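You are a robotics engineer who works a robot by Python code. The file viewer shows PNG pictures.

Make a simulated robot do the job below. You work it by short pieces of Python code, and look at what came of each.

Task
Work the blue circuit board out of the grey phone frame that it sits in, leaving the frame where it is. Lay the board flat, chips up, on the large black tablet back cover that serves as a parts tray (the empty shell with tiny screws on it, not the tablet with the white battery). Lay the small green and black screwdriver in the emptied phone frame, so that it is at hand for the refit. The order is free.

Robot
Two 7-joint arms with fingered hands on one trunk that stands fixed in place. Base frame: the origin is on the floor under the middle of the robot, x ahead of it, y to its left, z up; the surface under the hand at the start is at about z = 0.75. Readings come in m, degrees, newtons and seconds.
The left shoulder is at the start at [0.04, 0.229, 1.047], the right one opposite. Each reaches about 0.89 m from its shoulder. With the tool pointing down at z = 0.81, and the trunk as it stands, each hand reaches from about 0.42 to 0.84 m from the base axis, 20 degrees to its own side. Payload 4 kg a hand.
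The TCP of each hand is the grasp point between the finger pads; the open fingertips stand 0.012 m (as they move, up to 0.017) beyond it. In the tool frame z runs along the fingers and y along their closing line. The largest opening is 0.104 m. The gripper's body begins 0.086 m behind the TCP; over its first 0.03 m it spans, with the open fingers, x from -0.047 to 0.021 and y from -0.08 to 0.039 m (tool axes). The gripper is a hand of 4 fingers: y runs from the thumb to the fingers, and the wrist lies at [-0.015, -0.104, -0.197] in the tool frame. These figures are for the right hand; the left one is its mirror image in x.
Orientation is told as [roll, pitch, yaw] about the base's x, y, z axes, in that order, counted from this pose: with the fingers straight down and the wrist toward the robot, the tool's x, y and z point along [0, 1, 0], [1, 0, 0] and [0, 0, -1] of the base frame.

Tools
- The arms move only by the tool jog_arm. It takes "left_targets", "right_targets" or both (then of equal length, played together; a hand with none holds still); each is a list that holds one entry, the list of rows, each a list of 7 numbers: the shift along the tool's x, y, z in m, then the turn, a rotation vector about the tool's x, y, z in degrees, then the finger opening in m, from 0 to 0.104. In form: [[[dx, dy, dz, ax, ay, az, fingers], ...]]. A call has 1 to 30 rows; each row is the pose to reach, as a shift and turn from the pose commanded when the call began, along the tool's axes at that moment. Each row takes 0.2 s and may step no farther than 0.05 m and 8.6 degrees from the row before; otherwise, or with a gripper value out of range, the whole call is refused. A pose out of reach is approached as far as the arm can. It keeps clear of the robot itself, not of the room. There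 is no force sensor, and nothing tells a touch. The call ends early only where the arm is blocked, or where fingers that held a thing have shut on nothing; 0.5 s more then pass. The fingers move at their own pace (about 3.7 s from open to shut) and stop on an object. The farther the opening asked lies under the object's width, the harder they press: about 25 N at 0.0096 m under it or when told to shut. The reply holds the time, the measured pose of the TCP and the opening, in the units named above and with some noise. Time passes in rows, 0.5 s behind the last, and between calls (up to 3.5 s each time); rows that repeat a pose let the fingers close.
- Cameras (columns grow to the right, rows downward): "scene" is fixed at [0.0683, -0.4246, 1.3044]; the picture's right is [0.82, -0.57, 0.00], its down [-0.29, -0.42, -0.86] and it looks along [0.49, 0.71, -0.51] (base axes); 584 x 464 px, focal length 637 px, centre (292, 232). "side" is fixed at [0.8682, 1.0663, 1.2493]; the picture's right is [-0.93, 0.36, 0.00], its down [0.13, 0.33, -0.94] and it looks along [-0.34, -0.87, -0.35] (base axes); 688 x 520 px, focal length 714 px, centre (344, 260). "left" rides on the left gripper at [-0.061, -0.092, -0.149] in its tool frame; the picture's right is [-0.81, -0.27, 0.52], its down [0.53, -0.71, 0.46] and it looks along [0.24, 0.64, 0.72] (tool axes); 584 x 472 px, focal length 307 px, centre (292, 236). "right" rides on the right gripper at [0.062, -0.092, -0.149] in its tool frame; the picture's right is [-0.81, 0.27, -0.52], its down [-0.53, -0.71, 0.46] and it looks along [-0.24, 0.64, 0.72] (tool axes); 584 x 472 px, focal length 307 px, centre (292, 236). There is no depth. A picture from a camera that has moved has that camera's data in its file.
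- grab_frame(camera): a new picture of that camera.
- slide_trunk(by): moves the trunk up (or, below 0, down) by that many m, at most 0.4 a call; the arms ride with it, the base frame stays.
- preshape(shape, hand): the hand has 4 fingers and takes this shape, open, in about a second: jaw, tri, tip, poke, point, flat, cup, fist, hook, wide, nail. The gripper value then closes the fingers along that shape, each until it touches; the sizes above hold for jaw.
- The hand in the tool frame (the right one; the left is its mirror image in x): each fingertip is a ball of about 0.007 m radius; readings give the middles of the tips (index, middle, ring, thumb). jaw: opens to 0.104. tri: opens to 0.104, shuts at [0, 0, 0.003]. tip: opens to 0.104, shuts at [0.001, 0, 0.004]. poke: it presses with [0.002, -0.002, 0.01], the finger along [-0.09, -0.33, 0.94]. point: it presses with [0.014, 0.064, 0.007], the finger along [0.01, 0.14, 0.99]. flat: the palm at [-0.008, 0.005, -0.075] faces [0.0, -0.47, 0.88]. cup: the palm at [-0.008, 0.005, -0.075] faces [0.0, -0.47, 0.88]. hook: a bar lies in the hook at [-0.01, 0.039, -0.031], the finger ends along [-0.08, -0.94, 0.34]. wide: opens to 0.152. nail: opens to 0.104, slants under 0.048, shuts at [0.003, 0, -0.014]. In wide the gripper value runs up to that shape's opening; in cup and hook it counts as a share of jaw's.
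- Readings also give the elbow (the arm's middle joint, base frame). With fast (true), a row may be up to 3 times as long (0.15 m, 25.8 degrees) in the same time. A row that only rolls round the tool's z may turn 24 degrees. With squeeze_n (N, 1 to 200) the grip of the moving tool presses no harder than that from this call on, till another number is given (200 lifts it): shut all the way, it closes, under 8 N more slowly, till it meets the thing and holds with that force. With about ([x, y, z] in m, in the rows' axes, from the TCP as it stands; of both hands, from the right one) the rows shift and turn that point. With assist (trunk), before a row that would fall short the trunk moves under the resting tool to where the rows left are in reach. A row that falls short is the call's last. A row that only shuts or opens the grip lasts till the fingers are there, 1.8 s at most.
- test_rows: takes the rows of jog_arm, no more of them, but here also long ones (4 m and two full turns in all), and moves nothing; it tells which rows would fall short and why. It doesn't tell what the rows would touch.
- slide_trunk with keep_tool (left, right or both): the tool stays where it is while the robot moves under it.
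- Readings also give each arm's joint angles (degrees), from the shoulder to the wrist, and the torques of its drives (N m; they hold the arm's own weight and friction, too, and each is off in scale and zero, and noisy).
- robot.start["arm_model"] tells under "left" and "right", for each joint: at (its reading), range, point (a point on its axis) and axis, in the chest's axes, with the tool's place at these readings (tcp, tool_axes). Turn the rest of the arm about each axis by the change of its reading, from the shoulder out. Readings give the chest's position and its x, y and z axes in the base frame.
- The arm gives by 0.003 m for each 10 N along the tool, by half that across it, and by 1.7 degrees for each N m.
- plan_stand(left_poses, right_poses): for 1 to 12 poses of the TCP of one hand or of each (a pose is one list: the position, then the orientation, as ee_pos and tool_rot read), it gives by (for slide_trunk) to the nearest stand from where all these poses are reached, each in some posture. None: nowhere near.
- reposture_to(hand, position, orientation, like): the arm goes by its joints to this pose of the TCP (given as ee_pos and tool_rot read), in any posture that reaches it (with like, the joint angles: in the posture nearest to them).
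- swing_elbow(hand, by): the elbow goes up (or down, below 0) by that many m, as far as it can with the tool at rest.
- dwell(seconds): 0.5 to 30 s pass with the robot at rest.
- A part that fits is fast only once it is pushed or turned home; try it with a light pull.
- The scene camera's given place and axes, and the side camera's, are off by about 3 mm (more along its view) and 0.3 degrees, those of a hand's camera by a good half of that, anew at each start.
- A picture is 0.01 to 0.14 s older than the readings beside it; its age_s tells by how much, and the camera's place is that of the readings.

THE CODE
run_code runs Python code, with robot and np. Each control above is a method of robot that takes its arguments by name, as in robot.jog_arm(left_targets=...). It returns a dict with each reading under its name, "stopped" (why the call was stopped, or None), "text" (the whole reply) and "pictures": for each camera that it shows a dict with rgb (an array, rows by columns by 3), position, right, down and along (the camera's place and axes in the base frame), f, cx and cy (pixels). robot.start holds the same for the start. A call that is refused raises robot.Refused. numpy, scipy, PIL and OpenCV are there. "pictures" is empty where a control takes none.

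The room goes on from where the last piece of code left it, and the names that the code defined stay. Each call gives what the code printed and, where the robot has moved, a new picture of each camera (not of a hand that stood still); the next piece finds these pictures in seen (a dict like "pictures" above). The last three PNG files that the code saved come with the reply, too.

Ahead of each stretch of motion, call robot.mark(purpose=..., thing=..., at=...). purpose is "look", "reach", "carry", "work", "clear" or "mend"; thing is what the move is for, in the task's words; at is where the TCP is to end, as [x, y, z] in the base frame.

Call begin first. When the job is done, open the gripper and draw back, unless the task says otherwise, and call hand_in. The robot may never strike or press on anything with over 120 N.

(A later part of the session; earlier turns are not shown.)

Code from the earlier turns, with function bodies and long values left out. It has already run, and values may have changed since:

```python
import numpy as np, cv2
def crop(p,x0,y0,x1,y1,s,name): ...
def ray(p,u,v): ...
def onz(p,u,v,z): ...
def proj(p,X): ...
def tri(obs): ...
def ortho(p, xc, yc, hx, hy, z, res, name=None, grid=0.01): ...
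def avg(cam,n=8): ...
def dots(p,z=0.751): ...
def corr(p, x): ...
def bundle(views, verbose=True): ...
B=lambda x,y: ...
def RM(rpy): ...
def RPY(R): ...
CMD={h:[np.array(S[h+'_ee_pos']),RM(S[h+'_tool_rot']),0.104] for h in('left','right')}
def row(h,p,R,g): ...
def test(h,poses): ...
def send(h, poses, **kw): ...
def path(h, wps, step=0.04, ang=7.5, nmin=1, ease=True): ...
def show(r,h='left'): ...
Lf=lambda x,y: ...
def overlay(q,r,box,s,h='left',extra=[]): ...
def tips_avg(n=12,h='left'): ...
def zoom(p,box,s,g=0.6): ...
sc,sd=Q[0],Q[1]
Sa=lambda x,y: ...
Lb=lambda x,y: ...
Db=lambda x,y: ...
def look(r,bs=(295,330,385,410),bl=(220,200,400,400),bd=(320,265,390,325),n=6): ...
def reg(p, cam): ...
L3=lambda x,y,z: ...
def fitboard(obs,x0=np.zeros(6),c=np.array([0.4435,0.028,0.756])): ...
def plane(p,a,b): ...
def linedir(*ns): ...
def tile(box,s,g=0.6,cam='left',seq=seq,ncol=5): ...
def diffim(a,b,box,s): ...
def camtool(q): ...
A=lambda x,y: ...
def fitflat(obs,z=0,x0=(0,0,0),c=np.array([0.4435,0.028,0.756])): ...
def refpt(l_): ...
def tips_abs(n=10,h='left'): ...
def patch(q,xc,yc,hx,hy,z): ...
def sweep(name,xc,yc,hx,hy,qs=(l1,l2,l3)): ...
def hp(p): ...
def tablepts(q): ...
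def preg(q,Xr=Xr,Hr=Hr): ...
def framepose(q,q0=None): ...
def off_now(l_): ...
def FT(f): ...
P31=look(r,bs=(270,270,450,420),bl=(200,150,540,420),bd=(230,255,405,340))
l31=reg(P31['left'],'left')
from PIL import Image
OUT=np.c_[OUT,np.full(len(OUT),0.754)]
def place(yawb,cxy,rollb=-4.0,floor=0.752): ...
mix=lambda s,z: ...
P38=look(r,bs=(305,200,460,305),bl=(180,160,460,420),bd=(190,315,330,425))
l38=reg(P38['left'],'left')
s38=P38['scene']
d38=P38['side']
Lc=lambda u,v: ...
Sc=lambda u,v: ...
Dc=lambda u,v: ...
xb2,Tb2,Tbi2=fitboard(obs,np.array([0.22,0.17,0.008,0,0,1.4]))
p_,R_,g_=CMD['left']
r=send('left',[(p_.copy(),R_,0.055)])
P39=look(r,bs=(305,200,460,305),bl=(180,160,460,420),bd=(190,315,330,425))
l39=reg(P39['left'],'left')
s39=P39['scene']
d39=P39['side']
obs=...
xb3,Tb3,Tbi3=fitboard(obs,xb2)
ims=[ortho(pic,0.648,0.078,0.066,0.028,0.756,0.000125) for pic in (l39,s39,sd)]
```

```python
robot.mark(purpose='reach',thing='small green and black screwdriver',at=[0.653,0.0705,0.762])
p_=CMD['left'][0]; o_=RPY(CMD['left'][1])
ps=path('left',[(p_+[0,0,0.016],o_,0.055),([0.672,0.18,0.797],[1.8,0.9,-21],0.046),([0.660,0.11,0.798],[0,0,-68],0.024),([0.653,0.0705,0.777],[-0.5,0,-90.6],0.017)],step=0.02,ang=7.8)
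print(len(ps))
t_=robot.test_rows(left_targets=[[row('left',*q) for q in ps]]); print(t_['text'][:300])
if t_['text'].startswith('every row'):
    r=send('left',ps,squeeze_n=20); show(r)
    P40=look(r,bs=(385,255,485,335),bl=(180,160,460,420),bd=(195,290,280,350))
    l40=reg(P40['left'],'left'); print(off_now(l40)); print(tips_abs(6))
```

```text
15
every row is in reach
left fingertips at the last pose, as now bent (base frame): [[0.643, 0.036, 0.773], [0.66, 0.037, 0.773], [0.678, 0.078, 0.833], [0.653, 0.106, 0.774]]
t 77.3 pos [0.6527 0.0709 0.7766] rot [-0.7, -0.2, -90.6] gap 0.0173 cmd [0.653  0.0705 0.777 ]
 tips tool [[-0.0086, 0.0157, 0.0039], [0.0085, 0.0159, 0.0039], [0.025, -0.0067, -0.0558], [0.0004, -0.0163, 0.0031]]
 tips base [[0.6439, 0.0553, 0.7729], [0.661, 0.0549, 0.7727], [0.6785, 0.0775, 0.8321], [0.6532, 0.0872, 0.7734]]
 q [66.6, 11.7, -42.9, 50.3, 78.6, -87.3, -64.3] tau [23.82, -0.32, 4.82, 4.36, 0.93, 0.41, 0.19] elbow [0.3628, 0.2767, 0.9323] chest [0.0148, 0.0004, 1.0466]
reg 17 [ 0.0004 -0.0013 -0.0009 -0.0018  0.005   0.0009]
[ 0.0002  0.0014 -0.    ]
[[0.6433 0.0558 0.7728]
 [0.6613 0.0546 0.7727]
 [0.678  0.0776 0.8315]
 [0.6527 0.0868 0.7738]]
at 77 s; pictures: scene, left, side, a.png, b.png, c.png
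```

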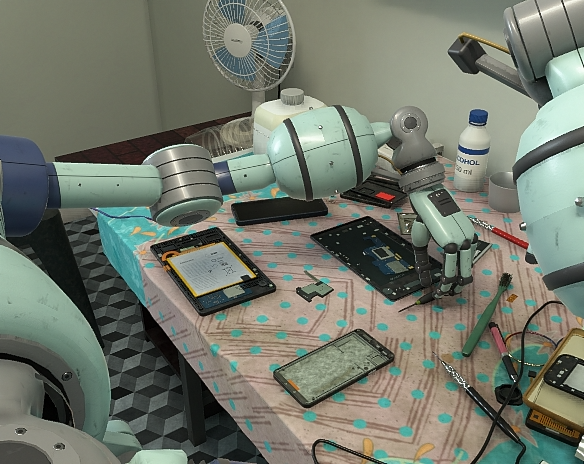

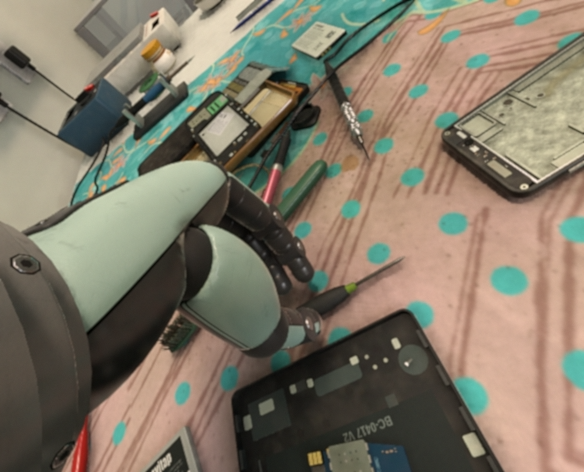

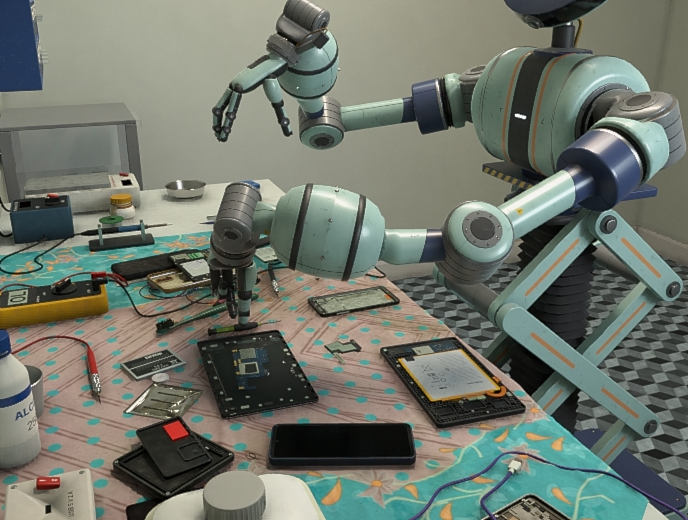

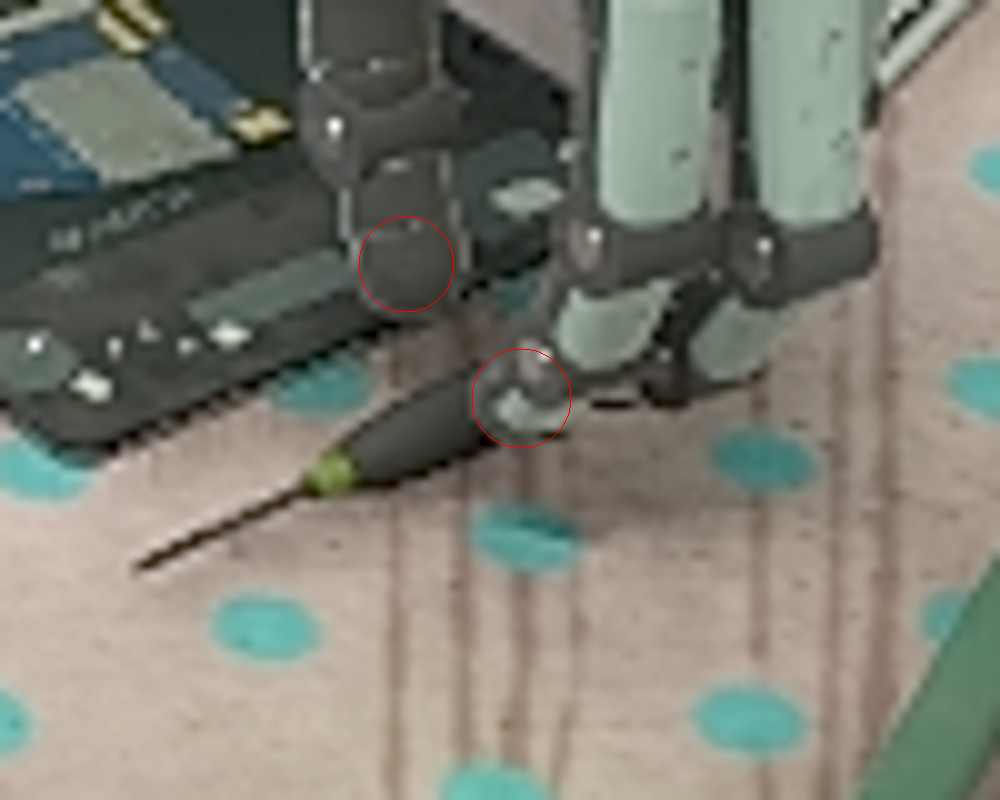

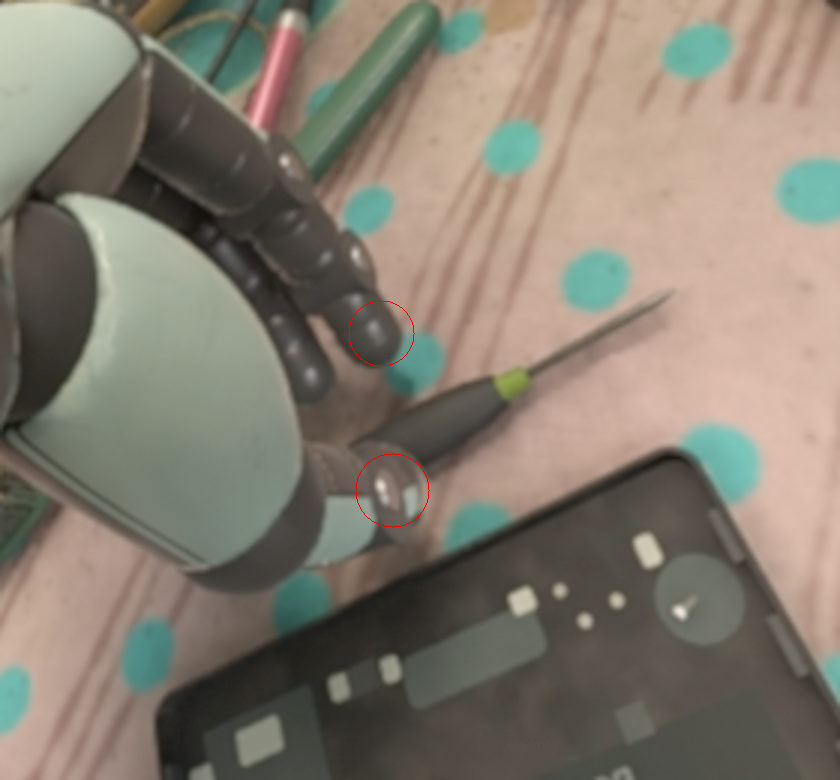

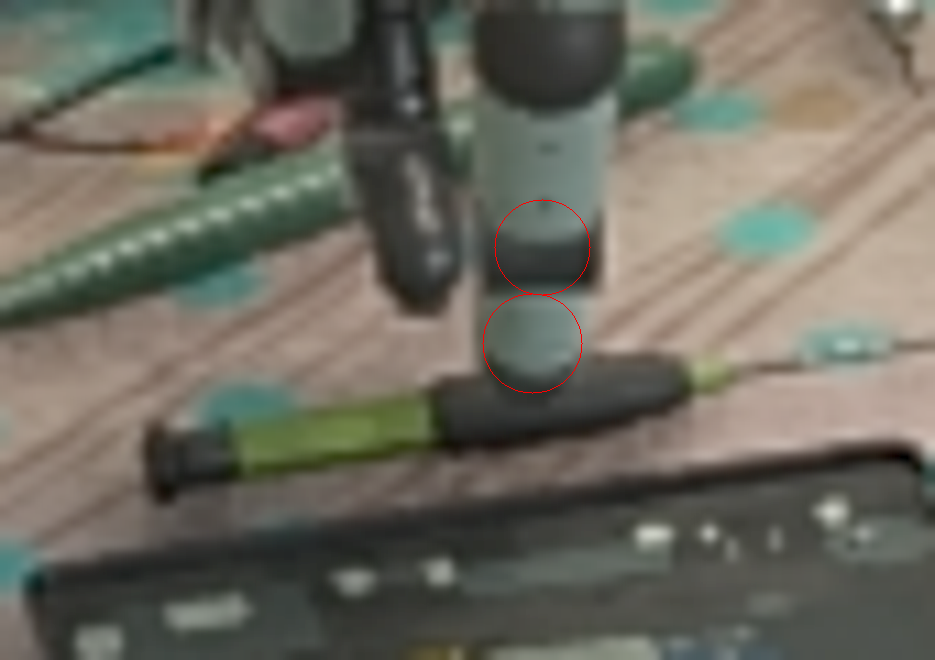

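```python
print(onz(l40,*Lc(513,384),0.7557),onz(l40,*Lc(672,292),0.7557),onz(l40,*Lc(450,555),0.757))
r=send('left',path('left',[([0.653,0.0710,0.7620],[-0.5,0,-90.6],0.017)],step=0.005)); show(r)
p_,R_,g_=CMD['left']
if not r['stopped']:
    r=send('left',[(p_.copy(),R_,0.0)]*2,squeeze_n=8); show(r)
P41=look(r,bs=(385,255,485,335),bl=(180,160,460,420),bd=(195,290,280,350))
l41=reg(P41['left'],'left'); print(off_now(l41))
```

```text
[0.6252 0.0714 0.7557] [0.5886 0.0716 0.7557] [0.6511 0.0969 0.757 ]
t 78.4 pos [0.6526 0.0715 0.7626] rot [-0.7, -0.2, -90.6] gap 0.0176 cmd [0.653 0.071 0.762]
 tips tool [[-0.0086, 0.0157, 0.0039], [0.0085, 0.0159, 0.0039], [0.025, -0.0067, -0.0558], [0.0004, -0.0163, 0.0031]]
 tips base [[0.6438, 0.0559, 0.7589], [0.6609, 0.0555, 0.7587], [0.6784, 0.0781, 0.8181], [0.6531, 0.0878, 0.7594]]
 q [65.7, 11.5, -42.9, 49.2, 78.2, -86.3, -65.7] tau [23.67, -0.35, 4.98, 4.42, 0.89, 0.42, 0.08] elbow [0.3626, 0.2759, 0.9259] chest [0.0146, 0.0004, 1.0466]
t 79.7 pos [0.6525 0.0712 0.763 ] rot [-0.7, -0.2, -90.6] gap 0.0098 cmd [0.653 0.071 0.762]
 tips tool [[-0.0091, 0.0097, 0.0043], [0.0099, 0.011, 0.0036], [0.0257, -0.0062, -0.0616], [-0.0002, -0.0124, 0.0037]]
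 tips base [[0.6432, 0.0616, 0.7588], [0.6622, 0.0601, 0.7593], [0.679, 0.0773, 0.8243], [0.6524, 0.0836, 0.7593]]
 q [65.7, 11.5, -42.9, 49.3, 78.2, -86.3, -65.7] tau [23.27, -0.56, 4.71, 4.52, 0.7, 0.52, 0.13] elbow [0.3626, 0.2759, 0.9259] chest [0.0146, 0.0003, 1.0466]
reg 15 [ 0.0005 -0.0002 -0.0003 -0.0025  0.0038 -0.0004]
[-0.      0.0003 -0.0008]
at 80 s; pictures: scene, left, side, a.png, b.png, c.png
```

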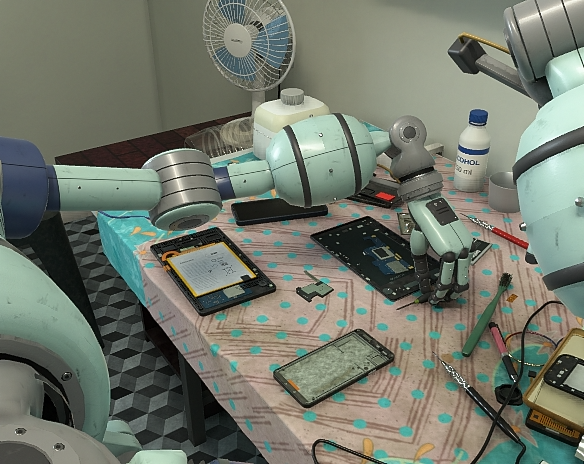

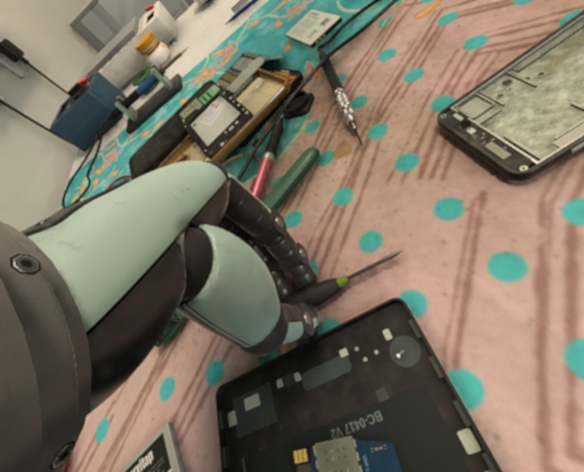

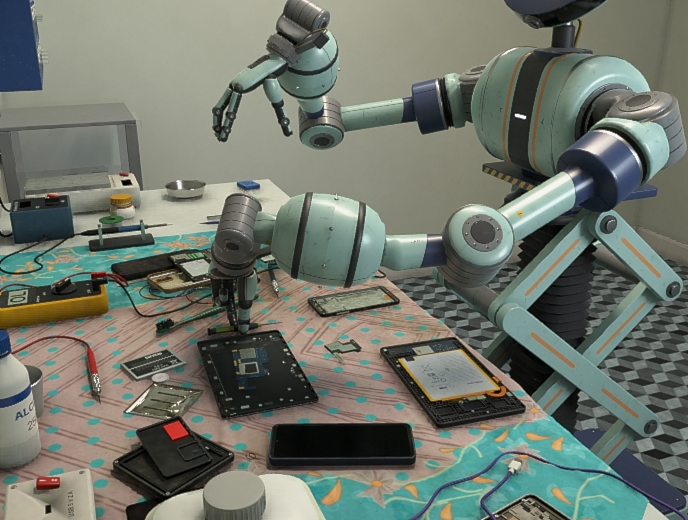

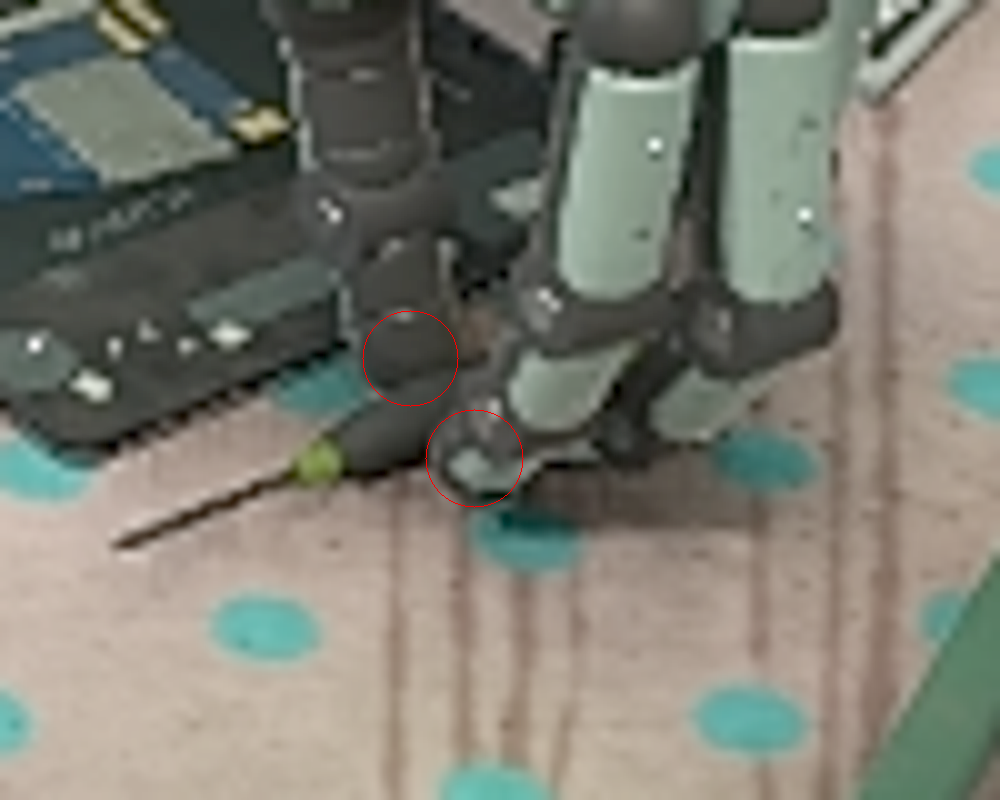

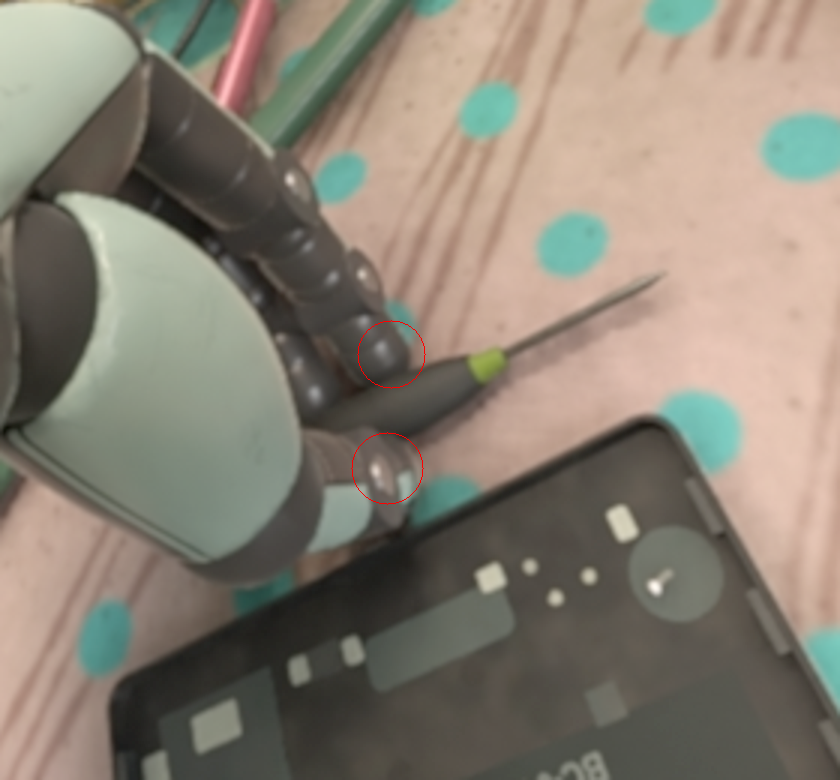

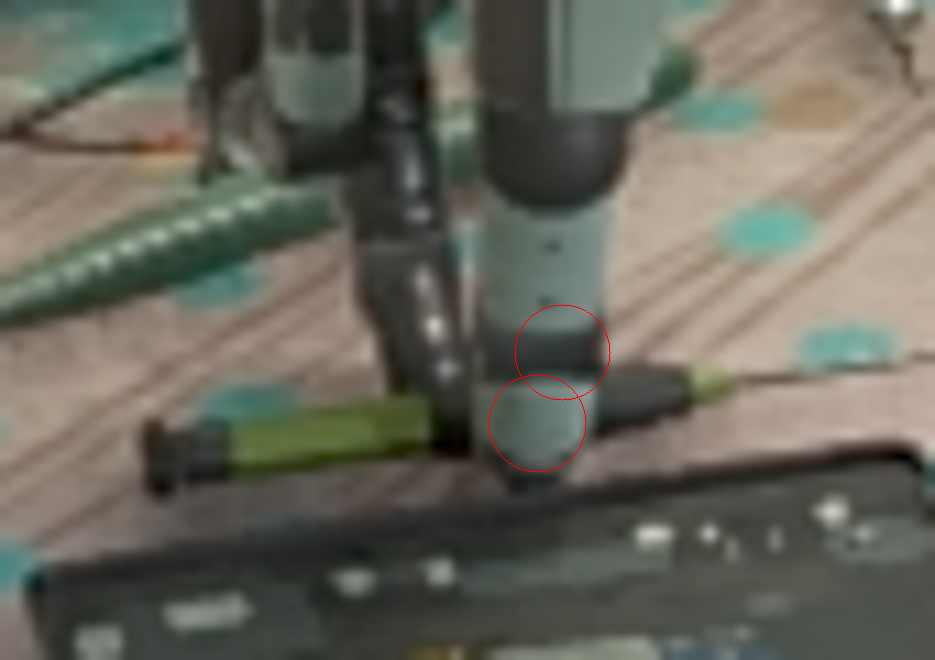

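```python
robot.mark(purpose='carry',thing='small green and black screwdriver',at=[0.455,0.039,0.766])
p_,R_,g_=CMD['left']
r=send('left',[(p_+[0,0,dz],R_,0.0) for dz in [0.002,0.006,0.012,0.017]]); show(r)
P42=look(r,bs=(385,255,485,335),bl=(180,160,460,420),bd=(195,290,280,350))
l42=reg(P42['left'],'left'); print(off_now(l42))
```

```text
STOPPED stopped in row 4 (left hand): the held thing left the tool; the commanded pose is now the measured one
t 81.2 pos [0.6524 0.0717 0.7784] rot [-0.7, -0.2, -90.6] gap 0.0 cmd [0.6524 0.0717 0.7784]
 tips tool [[-0.0092, 0.0056, 0.0034], [0.0092, 0.0061, 0.004], [0.0251, -0.0064, -0.0565], [0.0006, -0.0056, 0.0032]]
 tips base [[0.6431, 0.0662, 0.7751], [0.6615, 0.0655, 0.7743], [0.6783, 0.078, 0.8346], [0.653, 0.0773, 0.7752]]
 q [66.6, 11.7, -42.5, 50.4, 78.4, -87.6, -64.2] tau [23.31, -0.58, 5.35, 4.24, 0.87, 0.44, 0.07] elbow [0.362, 0.2789, 0.9311] chest [0.0148, 0.0004, 1.0466]
reg 16 [ 0.0002 -0.0016  0.0005  0.      0.0032 -0.0006]
[-0.0006  0.001  -0.0002]
at 81 s; pictures: scene, left, side, a.png, b.png, c.png
```

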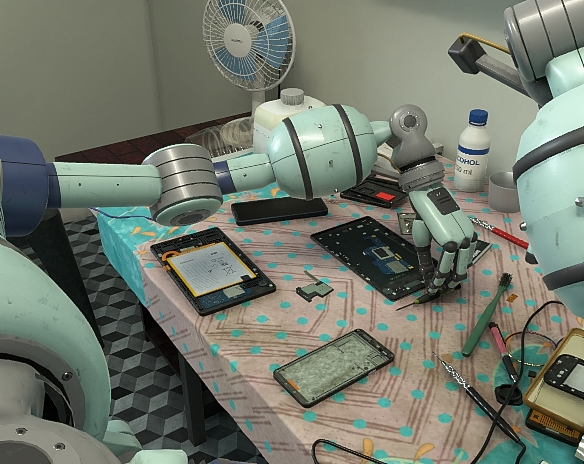

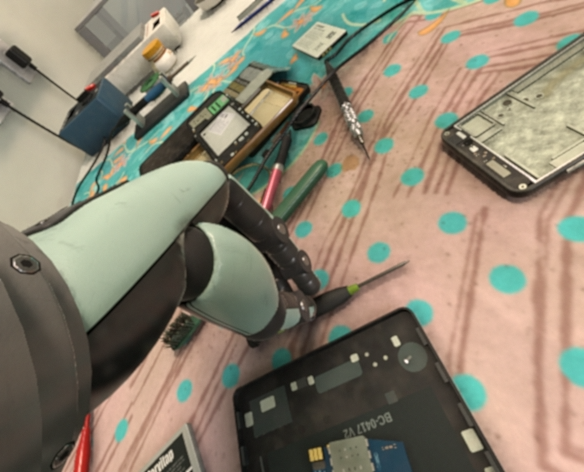

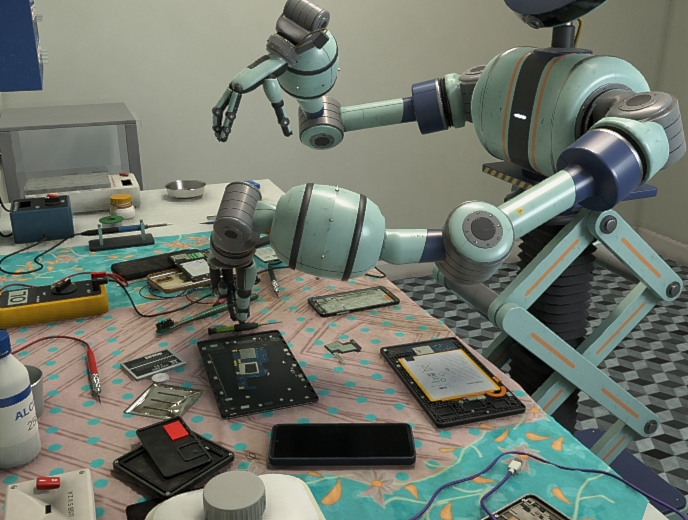

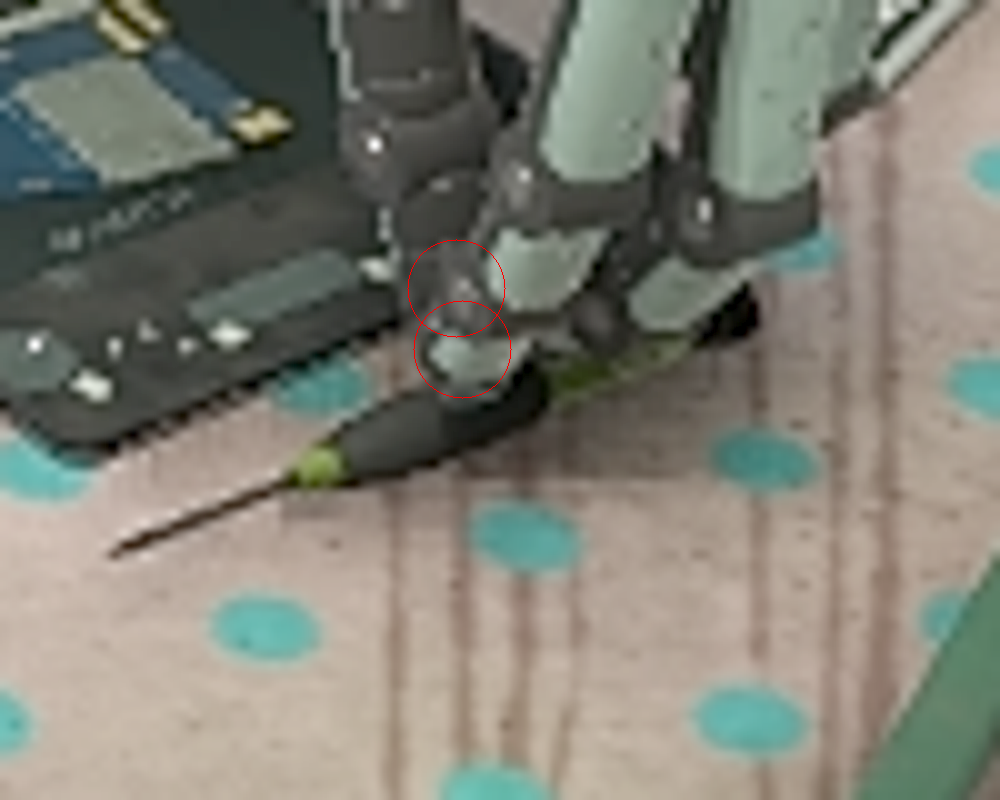

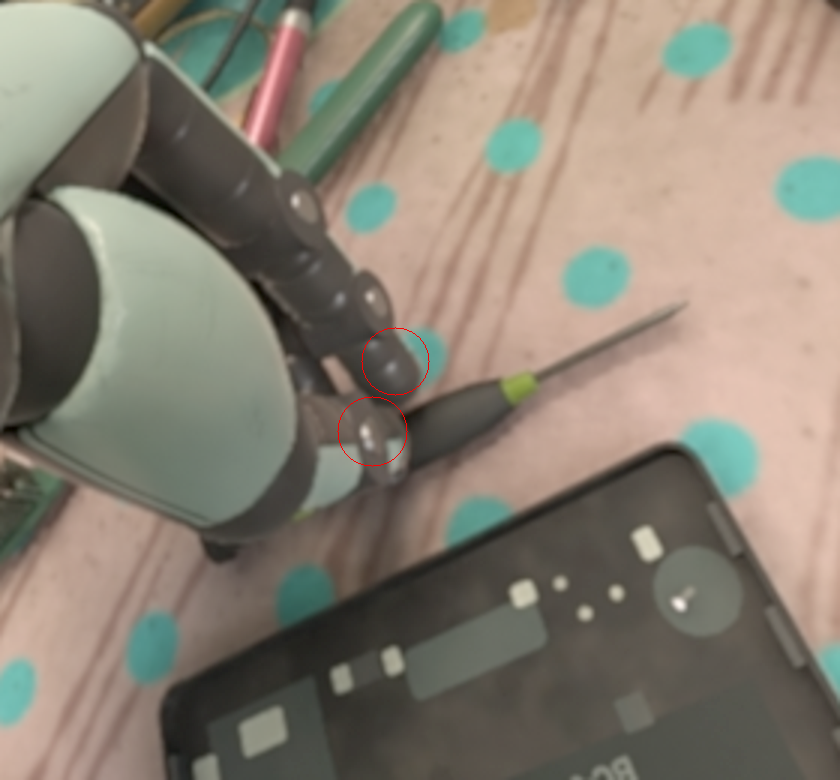

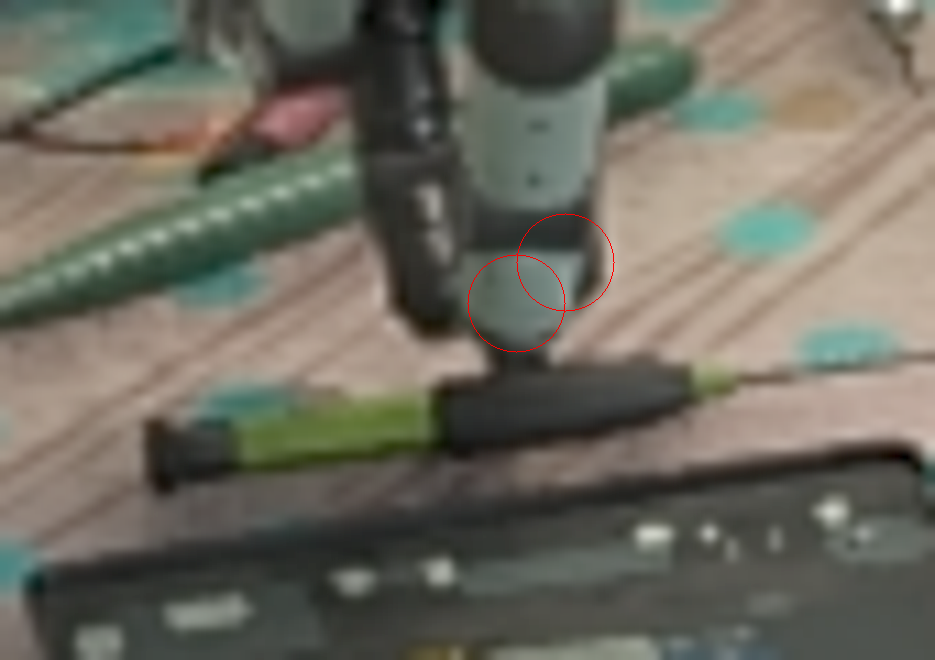

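```python
s42=P42['scene']; d42=P42['side']
Sc=lambda u,v:np.array([385+u/10,255+v/10]); Dc=lambda u,v:np.array([195+u/11,290+v/11])
print('tip',tri([(l42,*Lc(688,303)),(s42,*Sc(108,555))]))
print('nose',tri([(l42,*Lc(520,387)),(s42,*Sc(318,467)),(d42,*Dc(713,381))]))
print('butt',onz(d42,*Dc(146,458),0.7555))
print('tray corner',tri([(l42,*Lc(680,441)),(d42,*Dc(912,442))]))
ims=[ortho(pic,0.648,0.078,0.066,0.028,0.7557,0.000125) for pic in (l42,s42,d42)]
Image.fromarray((255*(np.hstack(ims)/255.)**0.7).astype(np.uint8)).save('a.png')
Image.fromarray(zoom(P31['scene'],(365,270,455,360),12,0.6)).save('b.png')
Image.fromarray(np.hstack([zoom(l31,(240,220,340,400),5,0.6),zoom(P31['side'],(262,262,312,322),15,0.6)])).save('c.png')
```

```text
tip (array([0.5875, 0.0766, 0.7567]), [1.0234837057727938e-05, 1.0234837057806526e-05])
nose (array([0.6248, 0.0743, 0.7571]), [0.00023128213650599073, 0.0004995886352824592, 0.0003017623458423177])
butt [0.7045 0.0666 0.7555]
tray corner (array([0.6026, 0.0988, 0.7545]), [0.00026455969563577396, 0.00026455969563568104])
at 81 s; pictures: a.png, b.png, c.png
```

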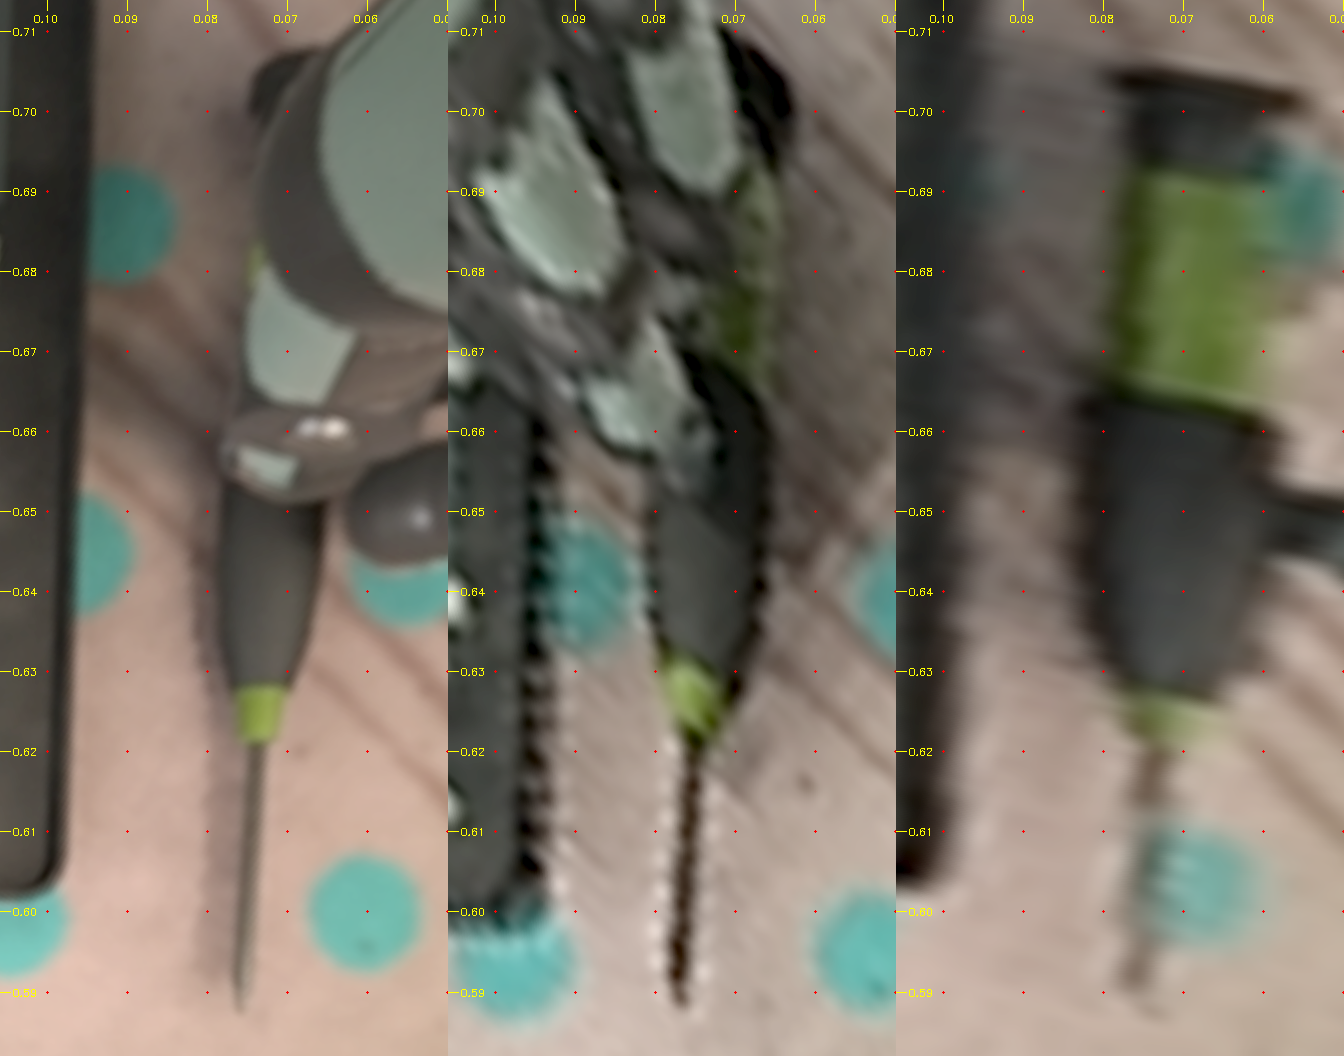

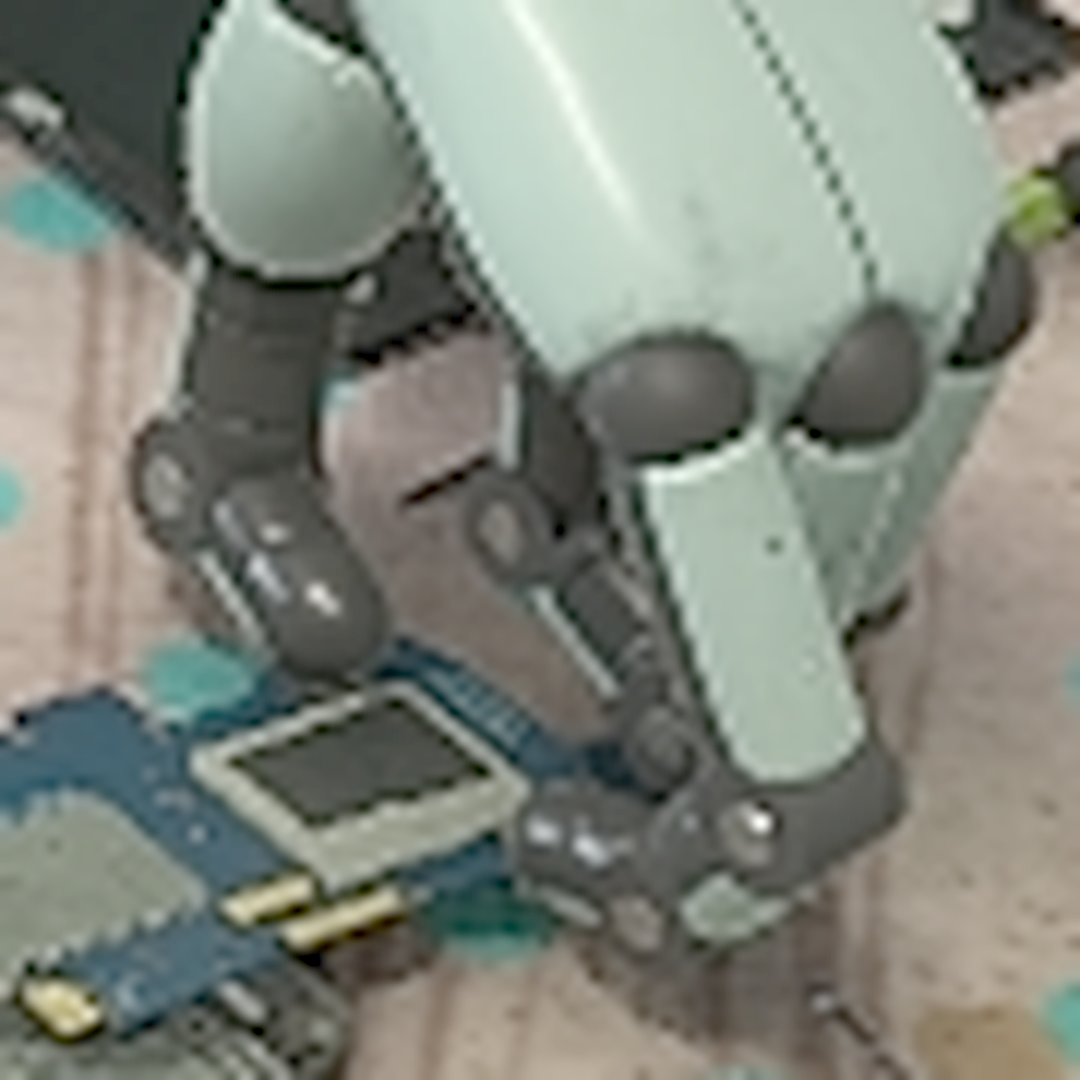

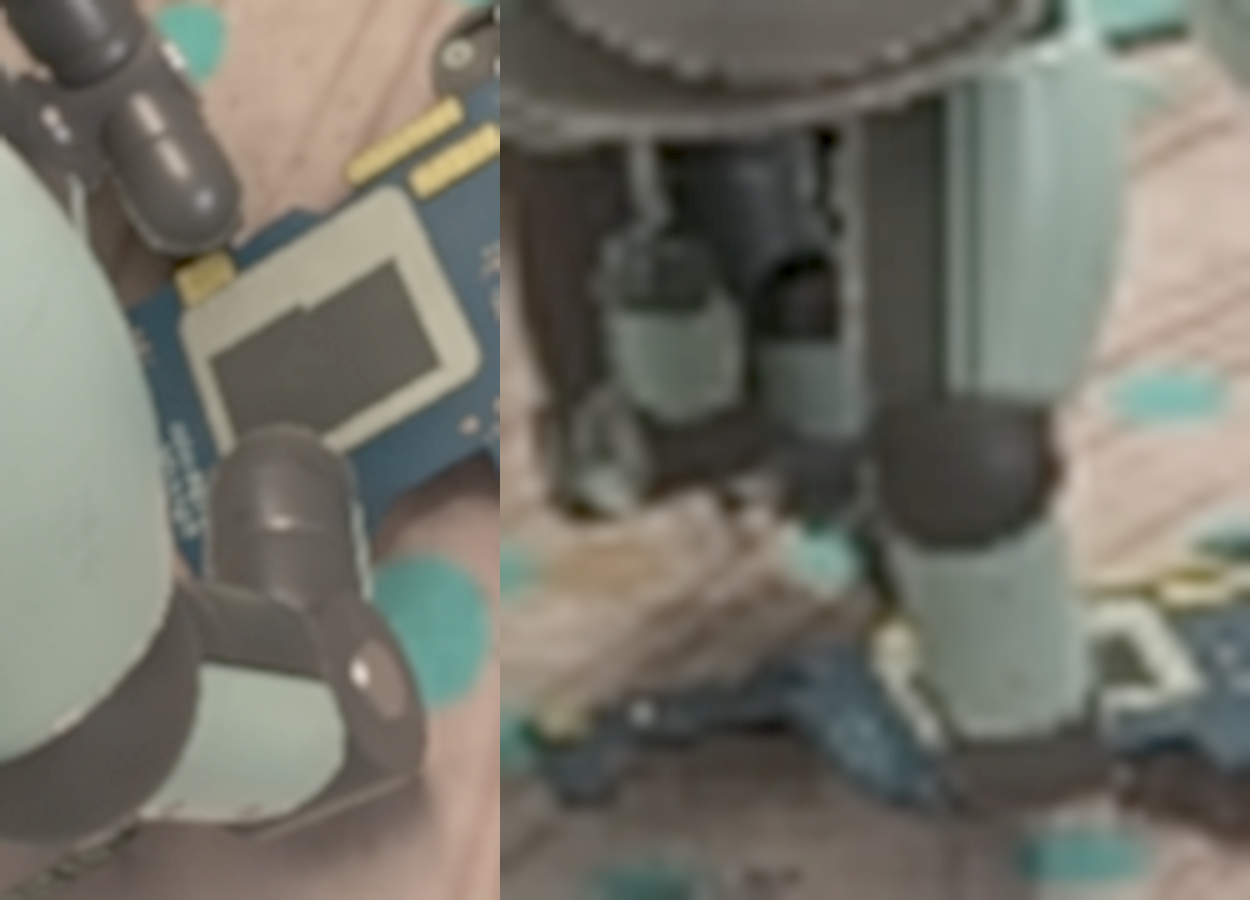

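```python
R31=RM([-6,0.7,-93.4]); p31=np.array([0.5573,0.0312,0.7497]); s31=P31['scene']
for nm,a_,b_ in [('IPcap',(316.4,356),(378.8,310.3)),('thumb ball',(296,319),(392.2,321.7)),('DIPcap',(275.6,231.6),(418.4,346.7)),('index ball',(277.4,259.4),(412.2,339.3))]:
    X_,e_=tri([(l31,*a_),(s31,*b_)]); print(nm,X_,np.round(e_,4),'tool',(X_-p31)@R31)
# tray rim height from the two hand pictures and the scene picture
ims=[]
for z_ in (0.754,0.757):
    ims.append(np.hstack([ortho(pic,0.615,0.103,0.02,0.015,z_,0.0001) for pic in (l39,l42,s42,d42)]))
Image.fromarray((255*(np.vstack(ims)/255.)**0.55).astype(np.uint8)).save('a.png')
```

```text
IPcap [0.5542 0.0759 0.7721] [0.0001 0.0001] tool [-0.008  -0.0447 -0.0211]
thumb ball [0.5581 0.0525 0.7662] [0.0001 0.0001] tool [-0.0021 -0.0215 -0.0161]
DIPcap [ 0.5494 -0.0052  0.7678] [0.0002 0.0002] tool [-0.0076  0.0366 -0.0179]
index ball [0.5558 0.0121 0.7649] [0.0001 0.0001] tool [-0.002   0.019  -0.0153]
at 81 s; pictures: a.png
```

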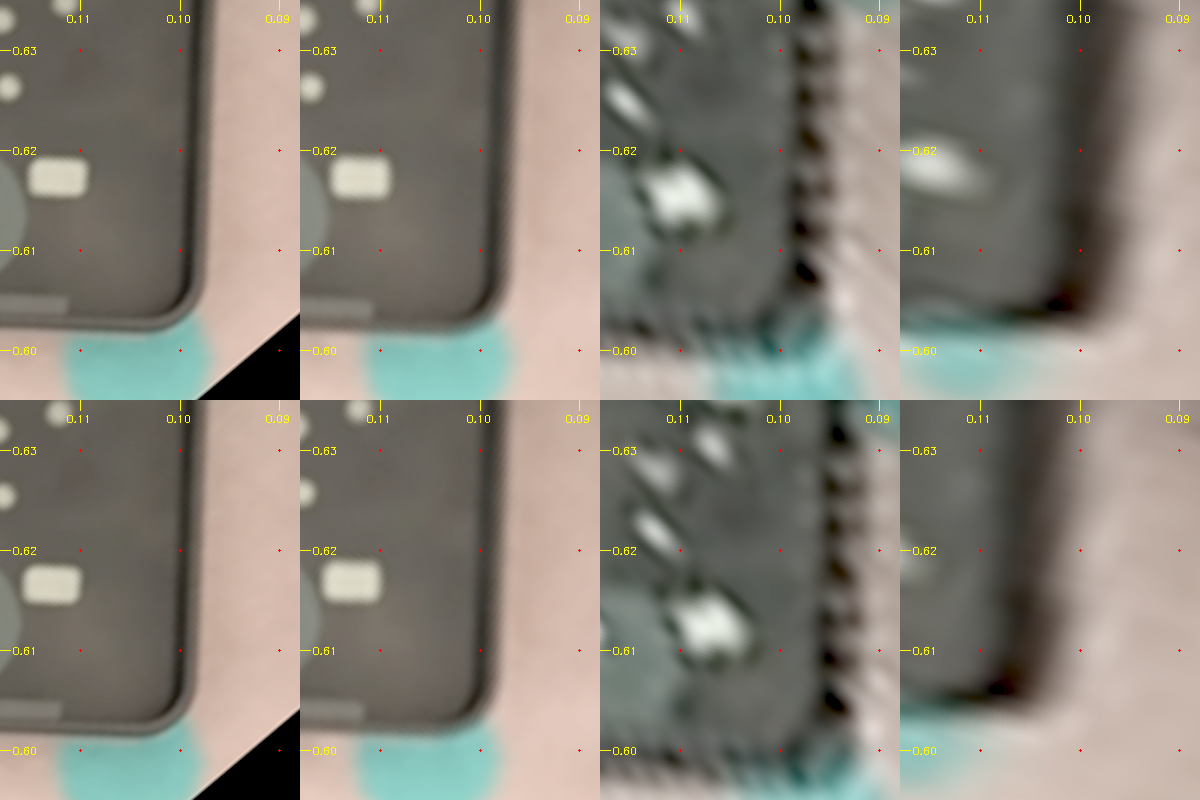

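```python
robot.mark(purpose='mend',thing='small green and black screwdriver',at=[0.659,0.061,0.7435])
r=send('left',path('left',[([0.659,0.069,0.785],[0,0,-93.4],0.017)],step=0.006))
r=robot.preshape(shape='nail',hand='left'); CMD['left'][2]=0.104; print(r['left_finger_gap'])
p_,R_,g_=CMD['left']
zs=[0.7845,0.784,0.783,0.782,0.781,0.780,0.779,0.778,0.777,0.776,0.774,0.771,0.767,0.762,0.757,0.754]
r=send('left',[(np.r_[p_[:2],z_],R_,0.022) for z_ in zs],squeeze_n=20); show(r)
P43=look(r,bs=(385,255,485,335),bl=(180,160,460,420),bd=(195,290,280,350))
l43=reg(P43['left'],'left'); print(off_now(l43)); print(tips_abs(6))
```

```text
0.0982
t 88.3 pos [0.6601 0.0679 0.7543] rot [-0.1, 0.3, -93.5] gap 0.0223 cmd [0.659 0.069 0.754]
 tips tool [[-0.0025, 0.0178, -0.0131], [0.009, -0.004, -0.0467], [0.0251, -0.0063, -0.0548], [-0.0015, -0.0196, -0.0153]]
 tips base [[0.6565, 0.0502, 0.7673], [0.6694, 0.0711, 0.801], [0.6856, 0.0724, 0.8091], [0.6598, 0.0875, 0.7697]]
 q [67.3, 8.8, -43.0, 42.8, 77.7, -86.6, -71.7] tau [23.58, -0.87, 4.88, 4.58, 0.94, 0.45, 0.25] elbow [0.3682, 0.2598, 0.9341] chest [0.0148, 0.0004, 1.0466]
reg 14 [-0.0007  0.0001  0.     -0.0006  0.001  -0.0002]
[-0.0007  0.0015 -0.0001]
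[[0.6554 0.0505 0.768 ]
 [0.6685 0.0719 0.8012]
 [0.6848 0.0739 0.8092]
 [0.6585 0.0875 0.769 ]]
at 88 s; pictures: scene, left, side, a.png, b.png, c.png
```

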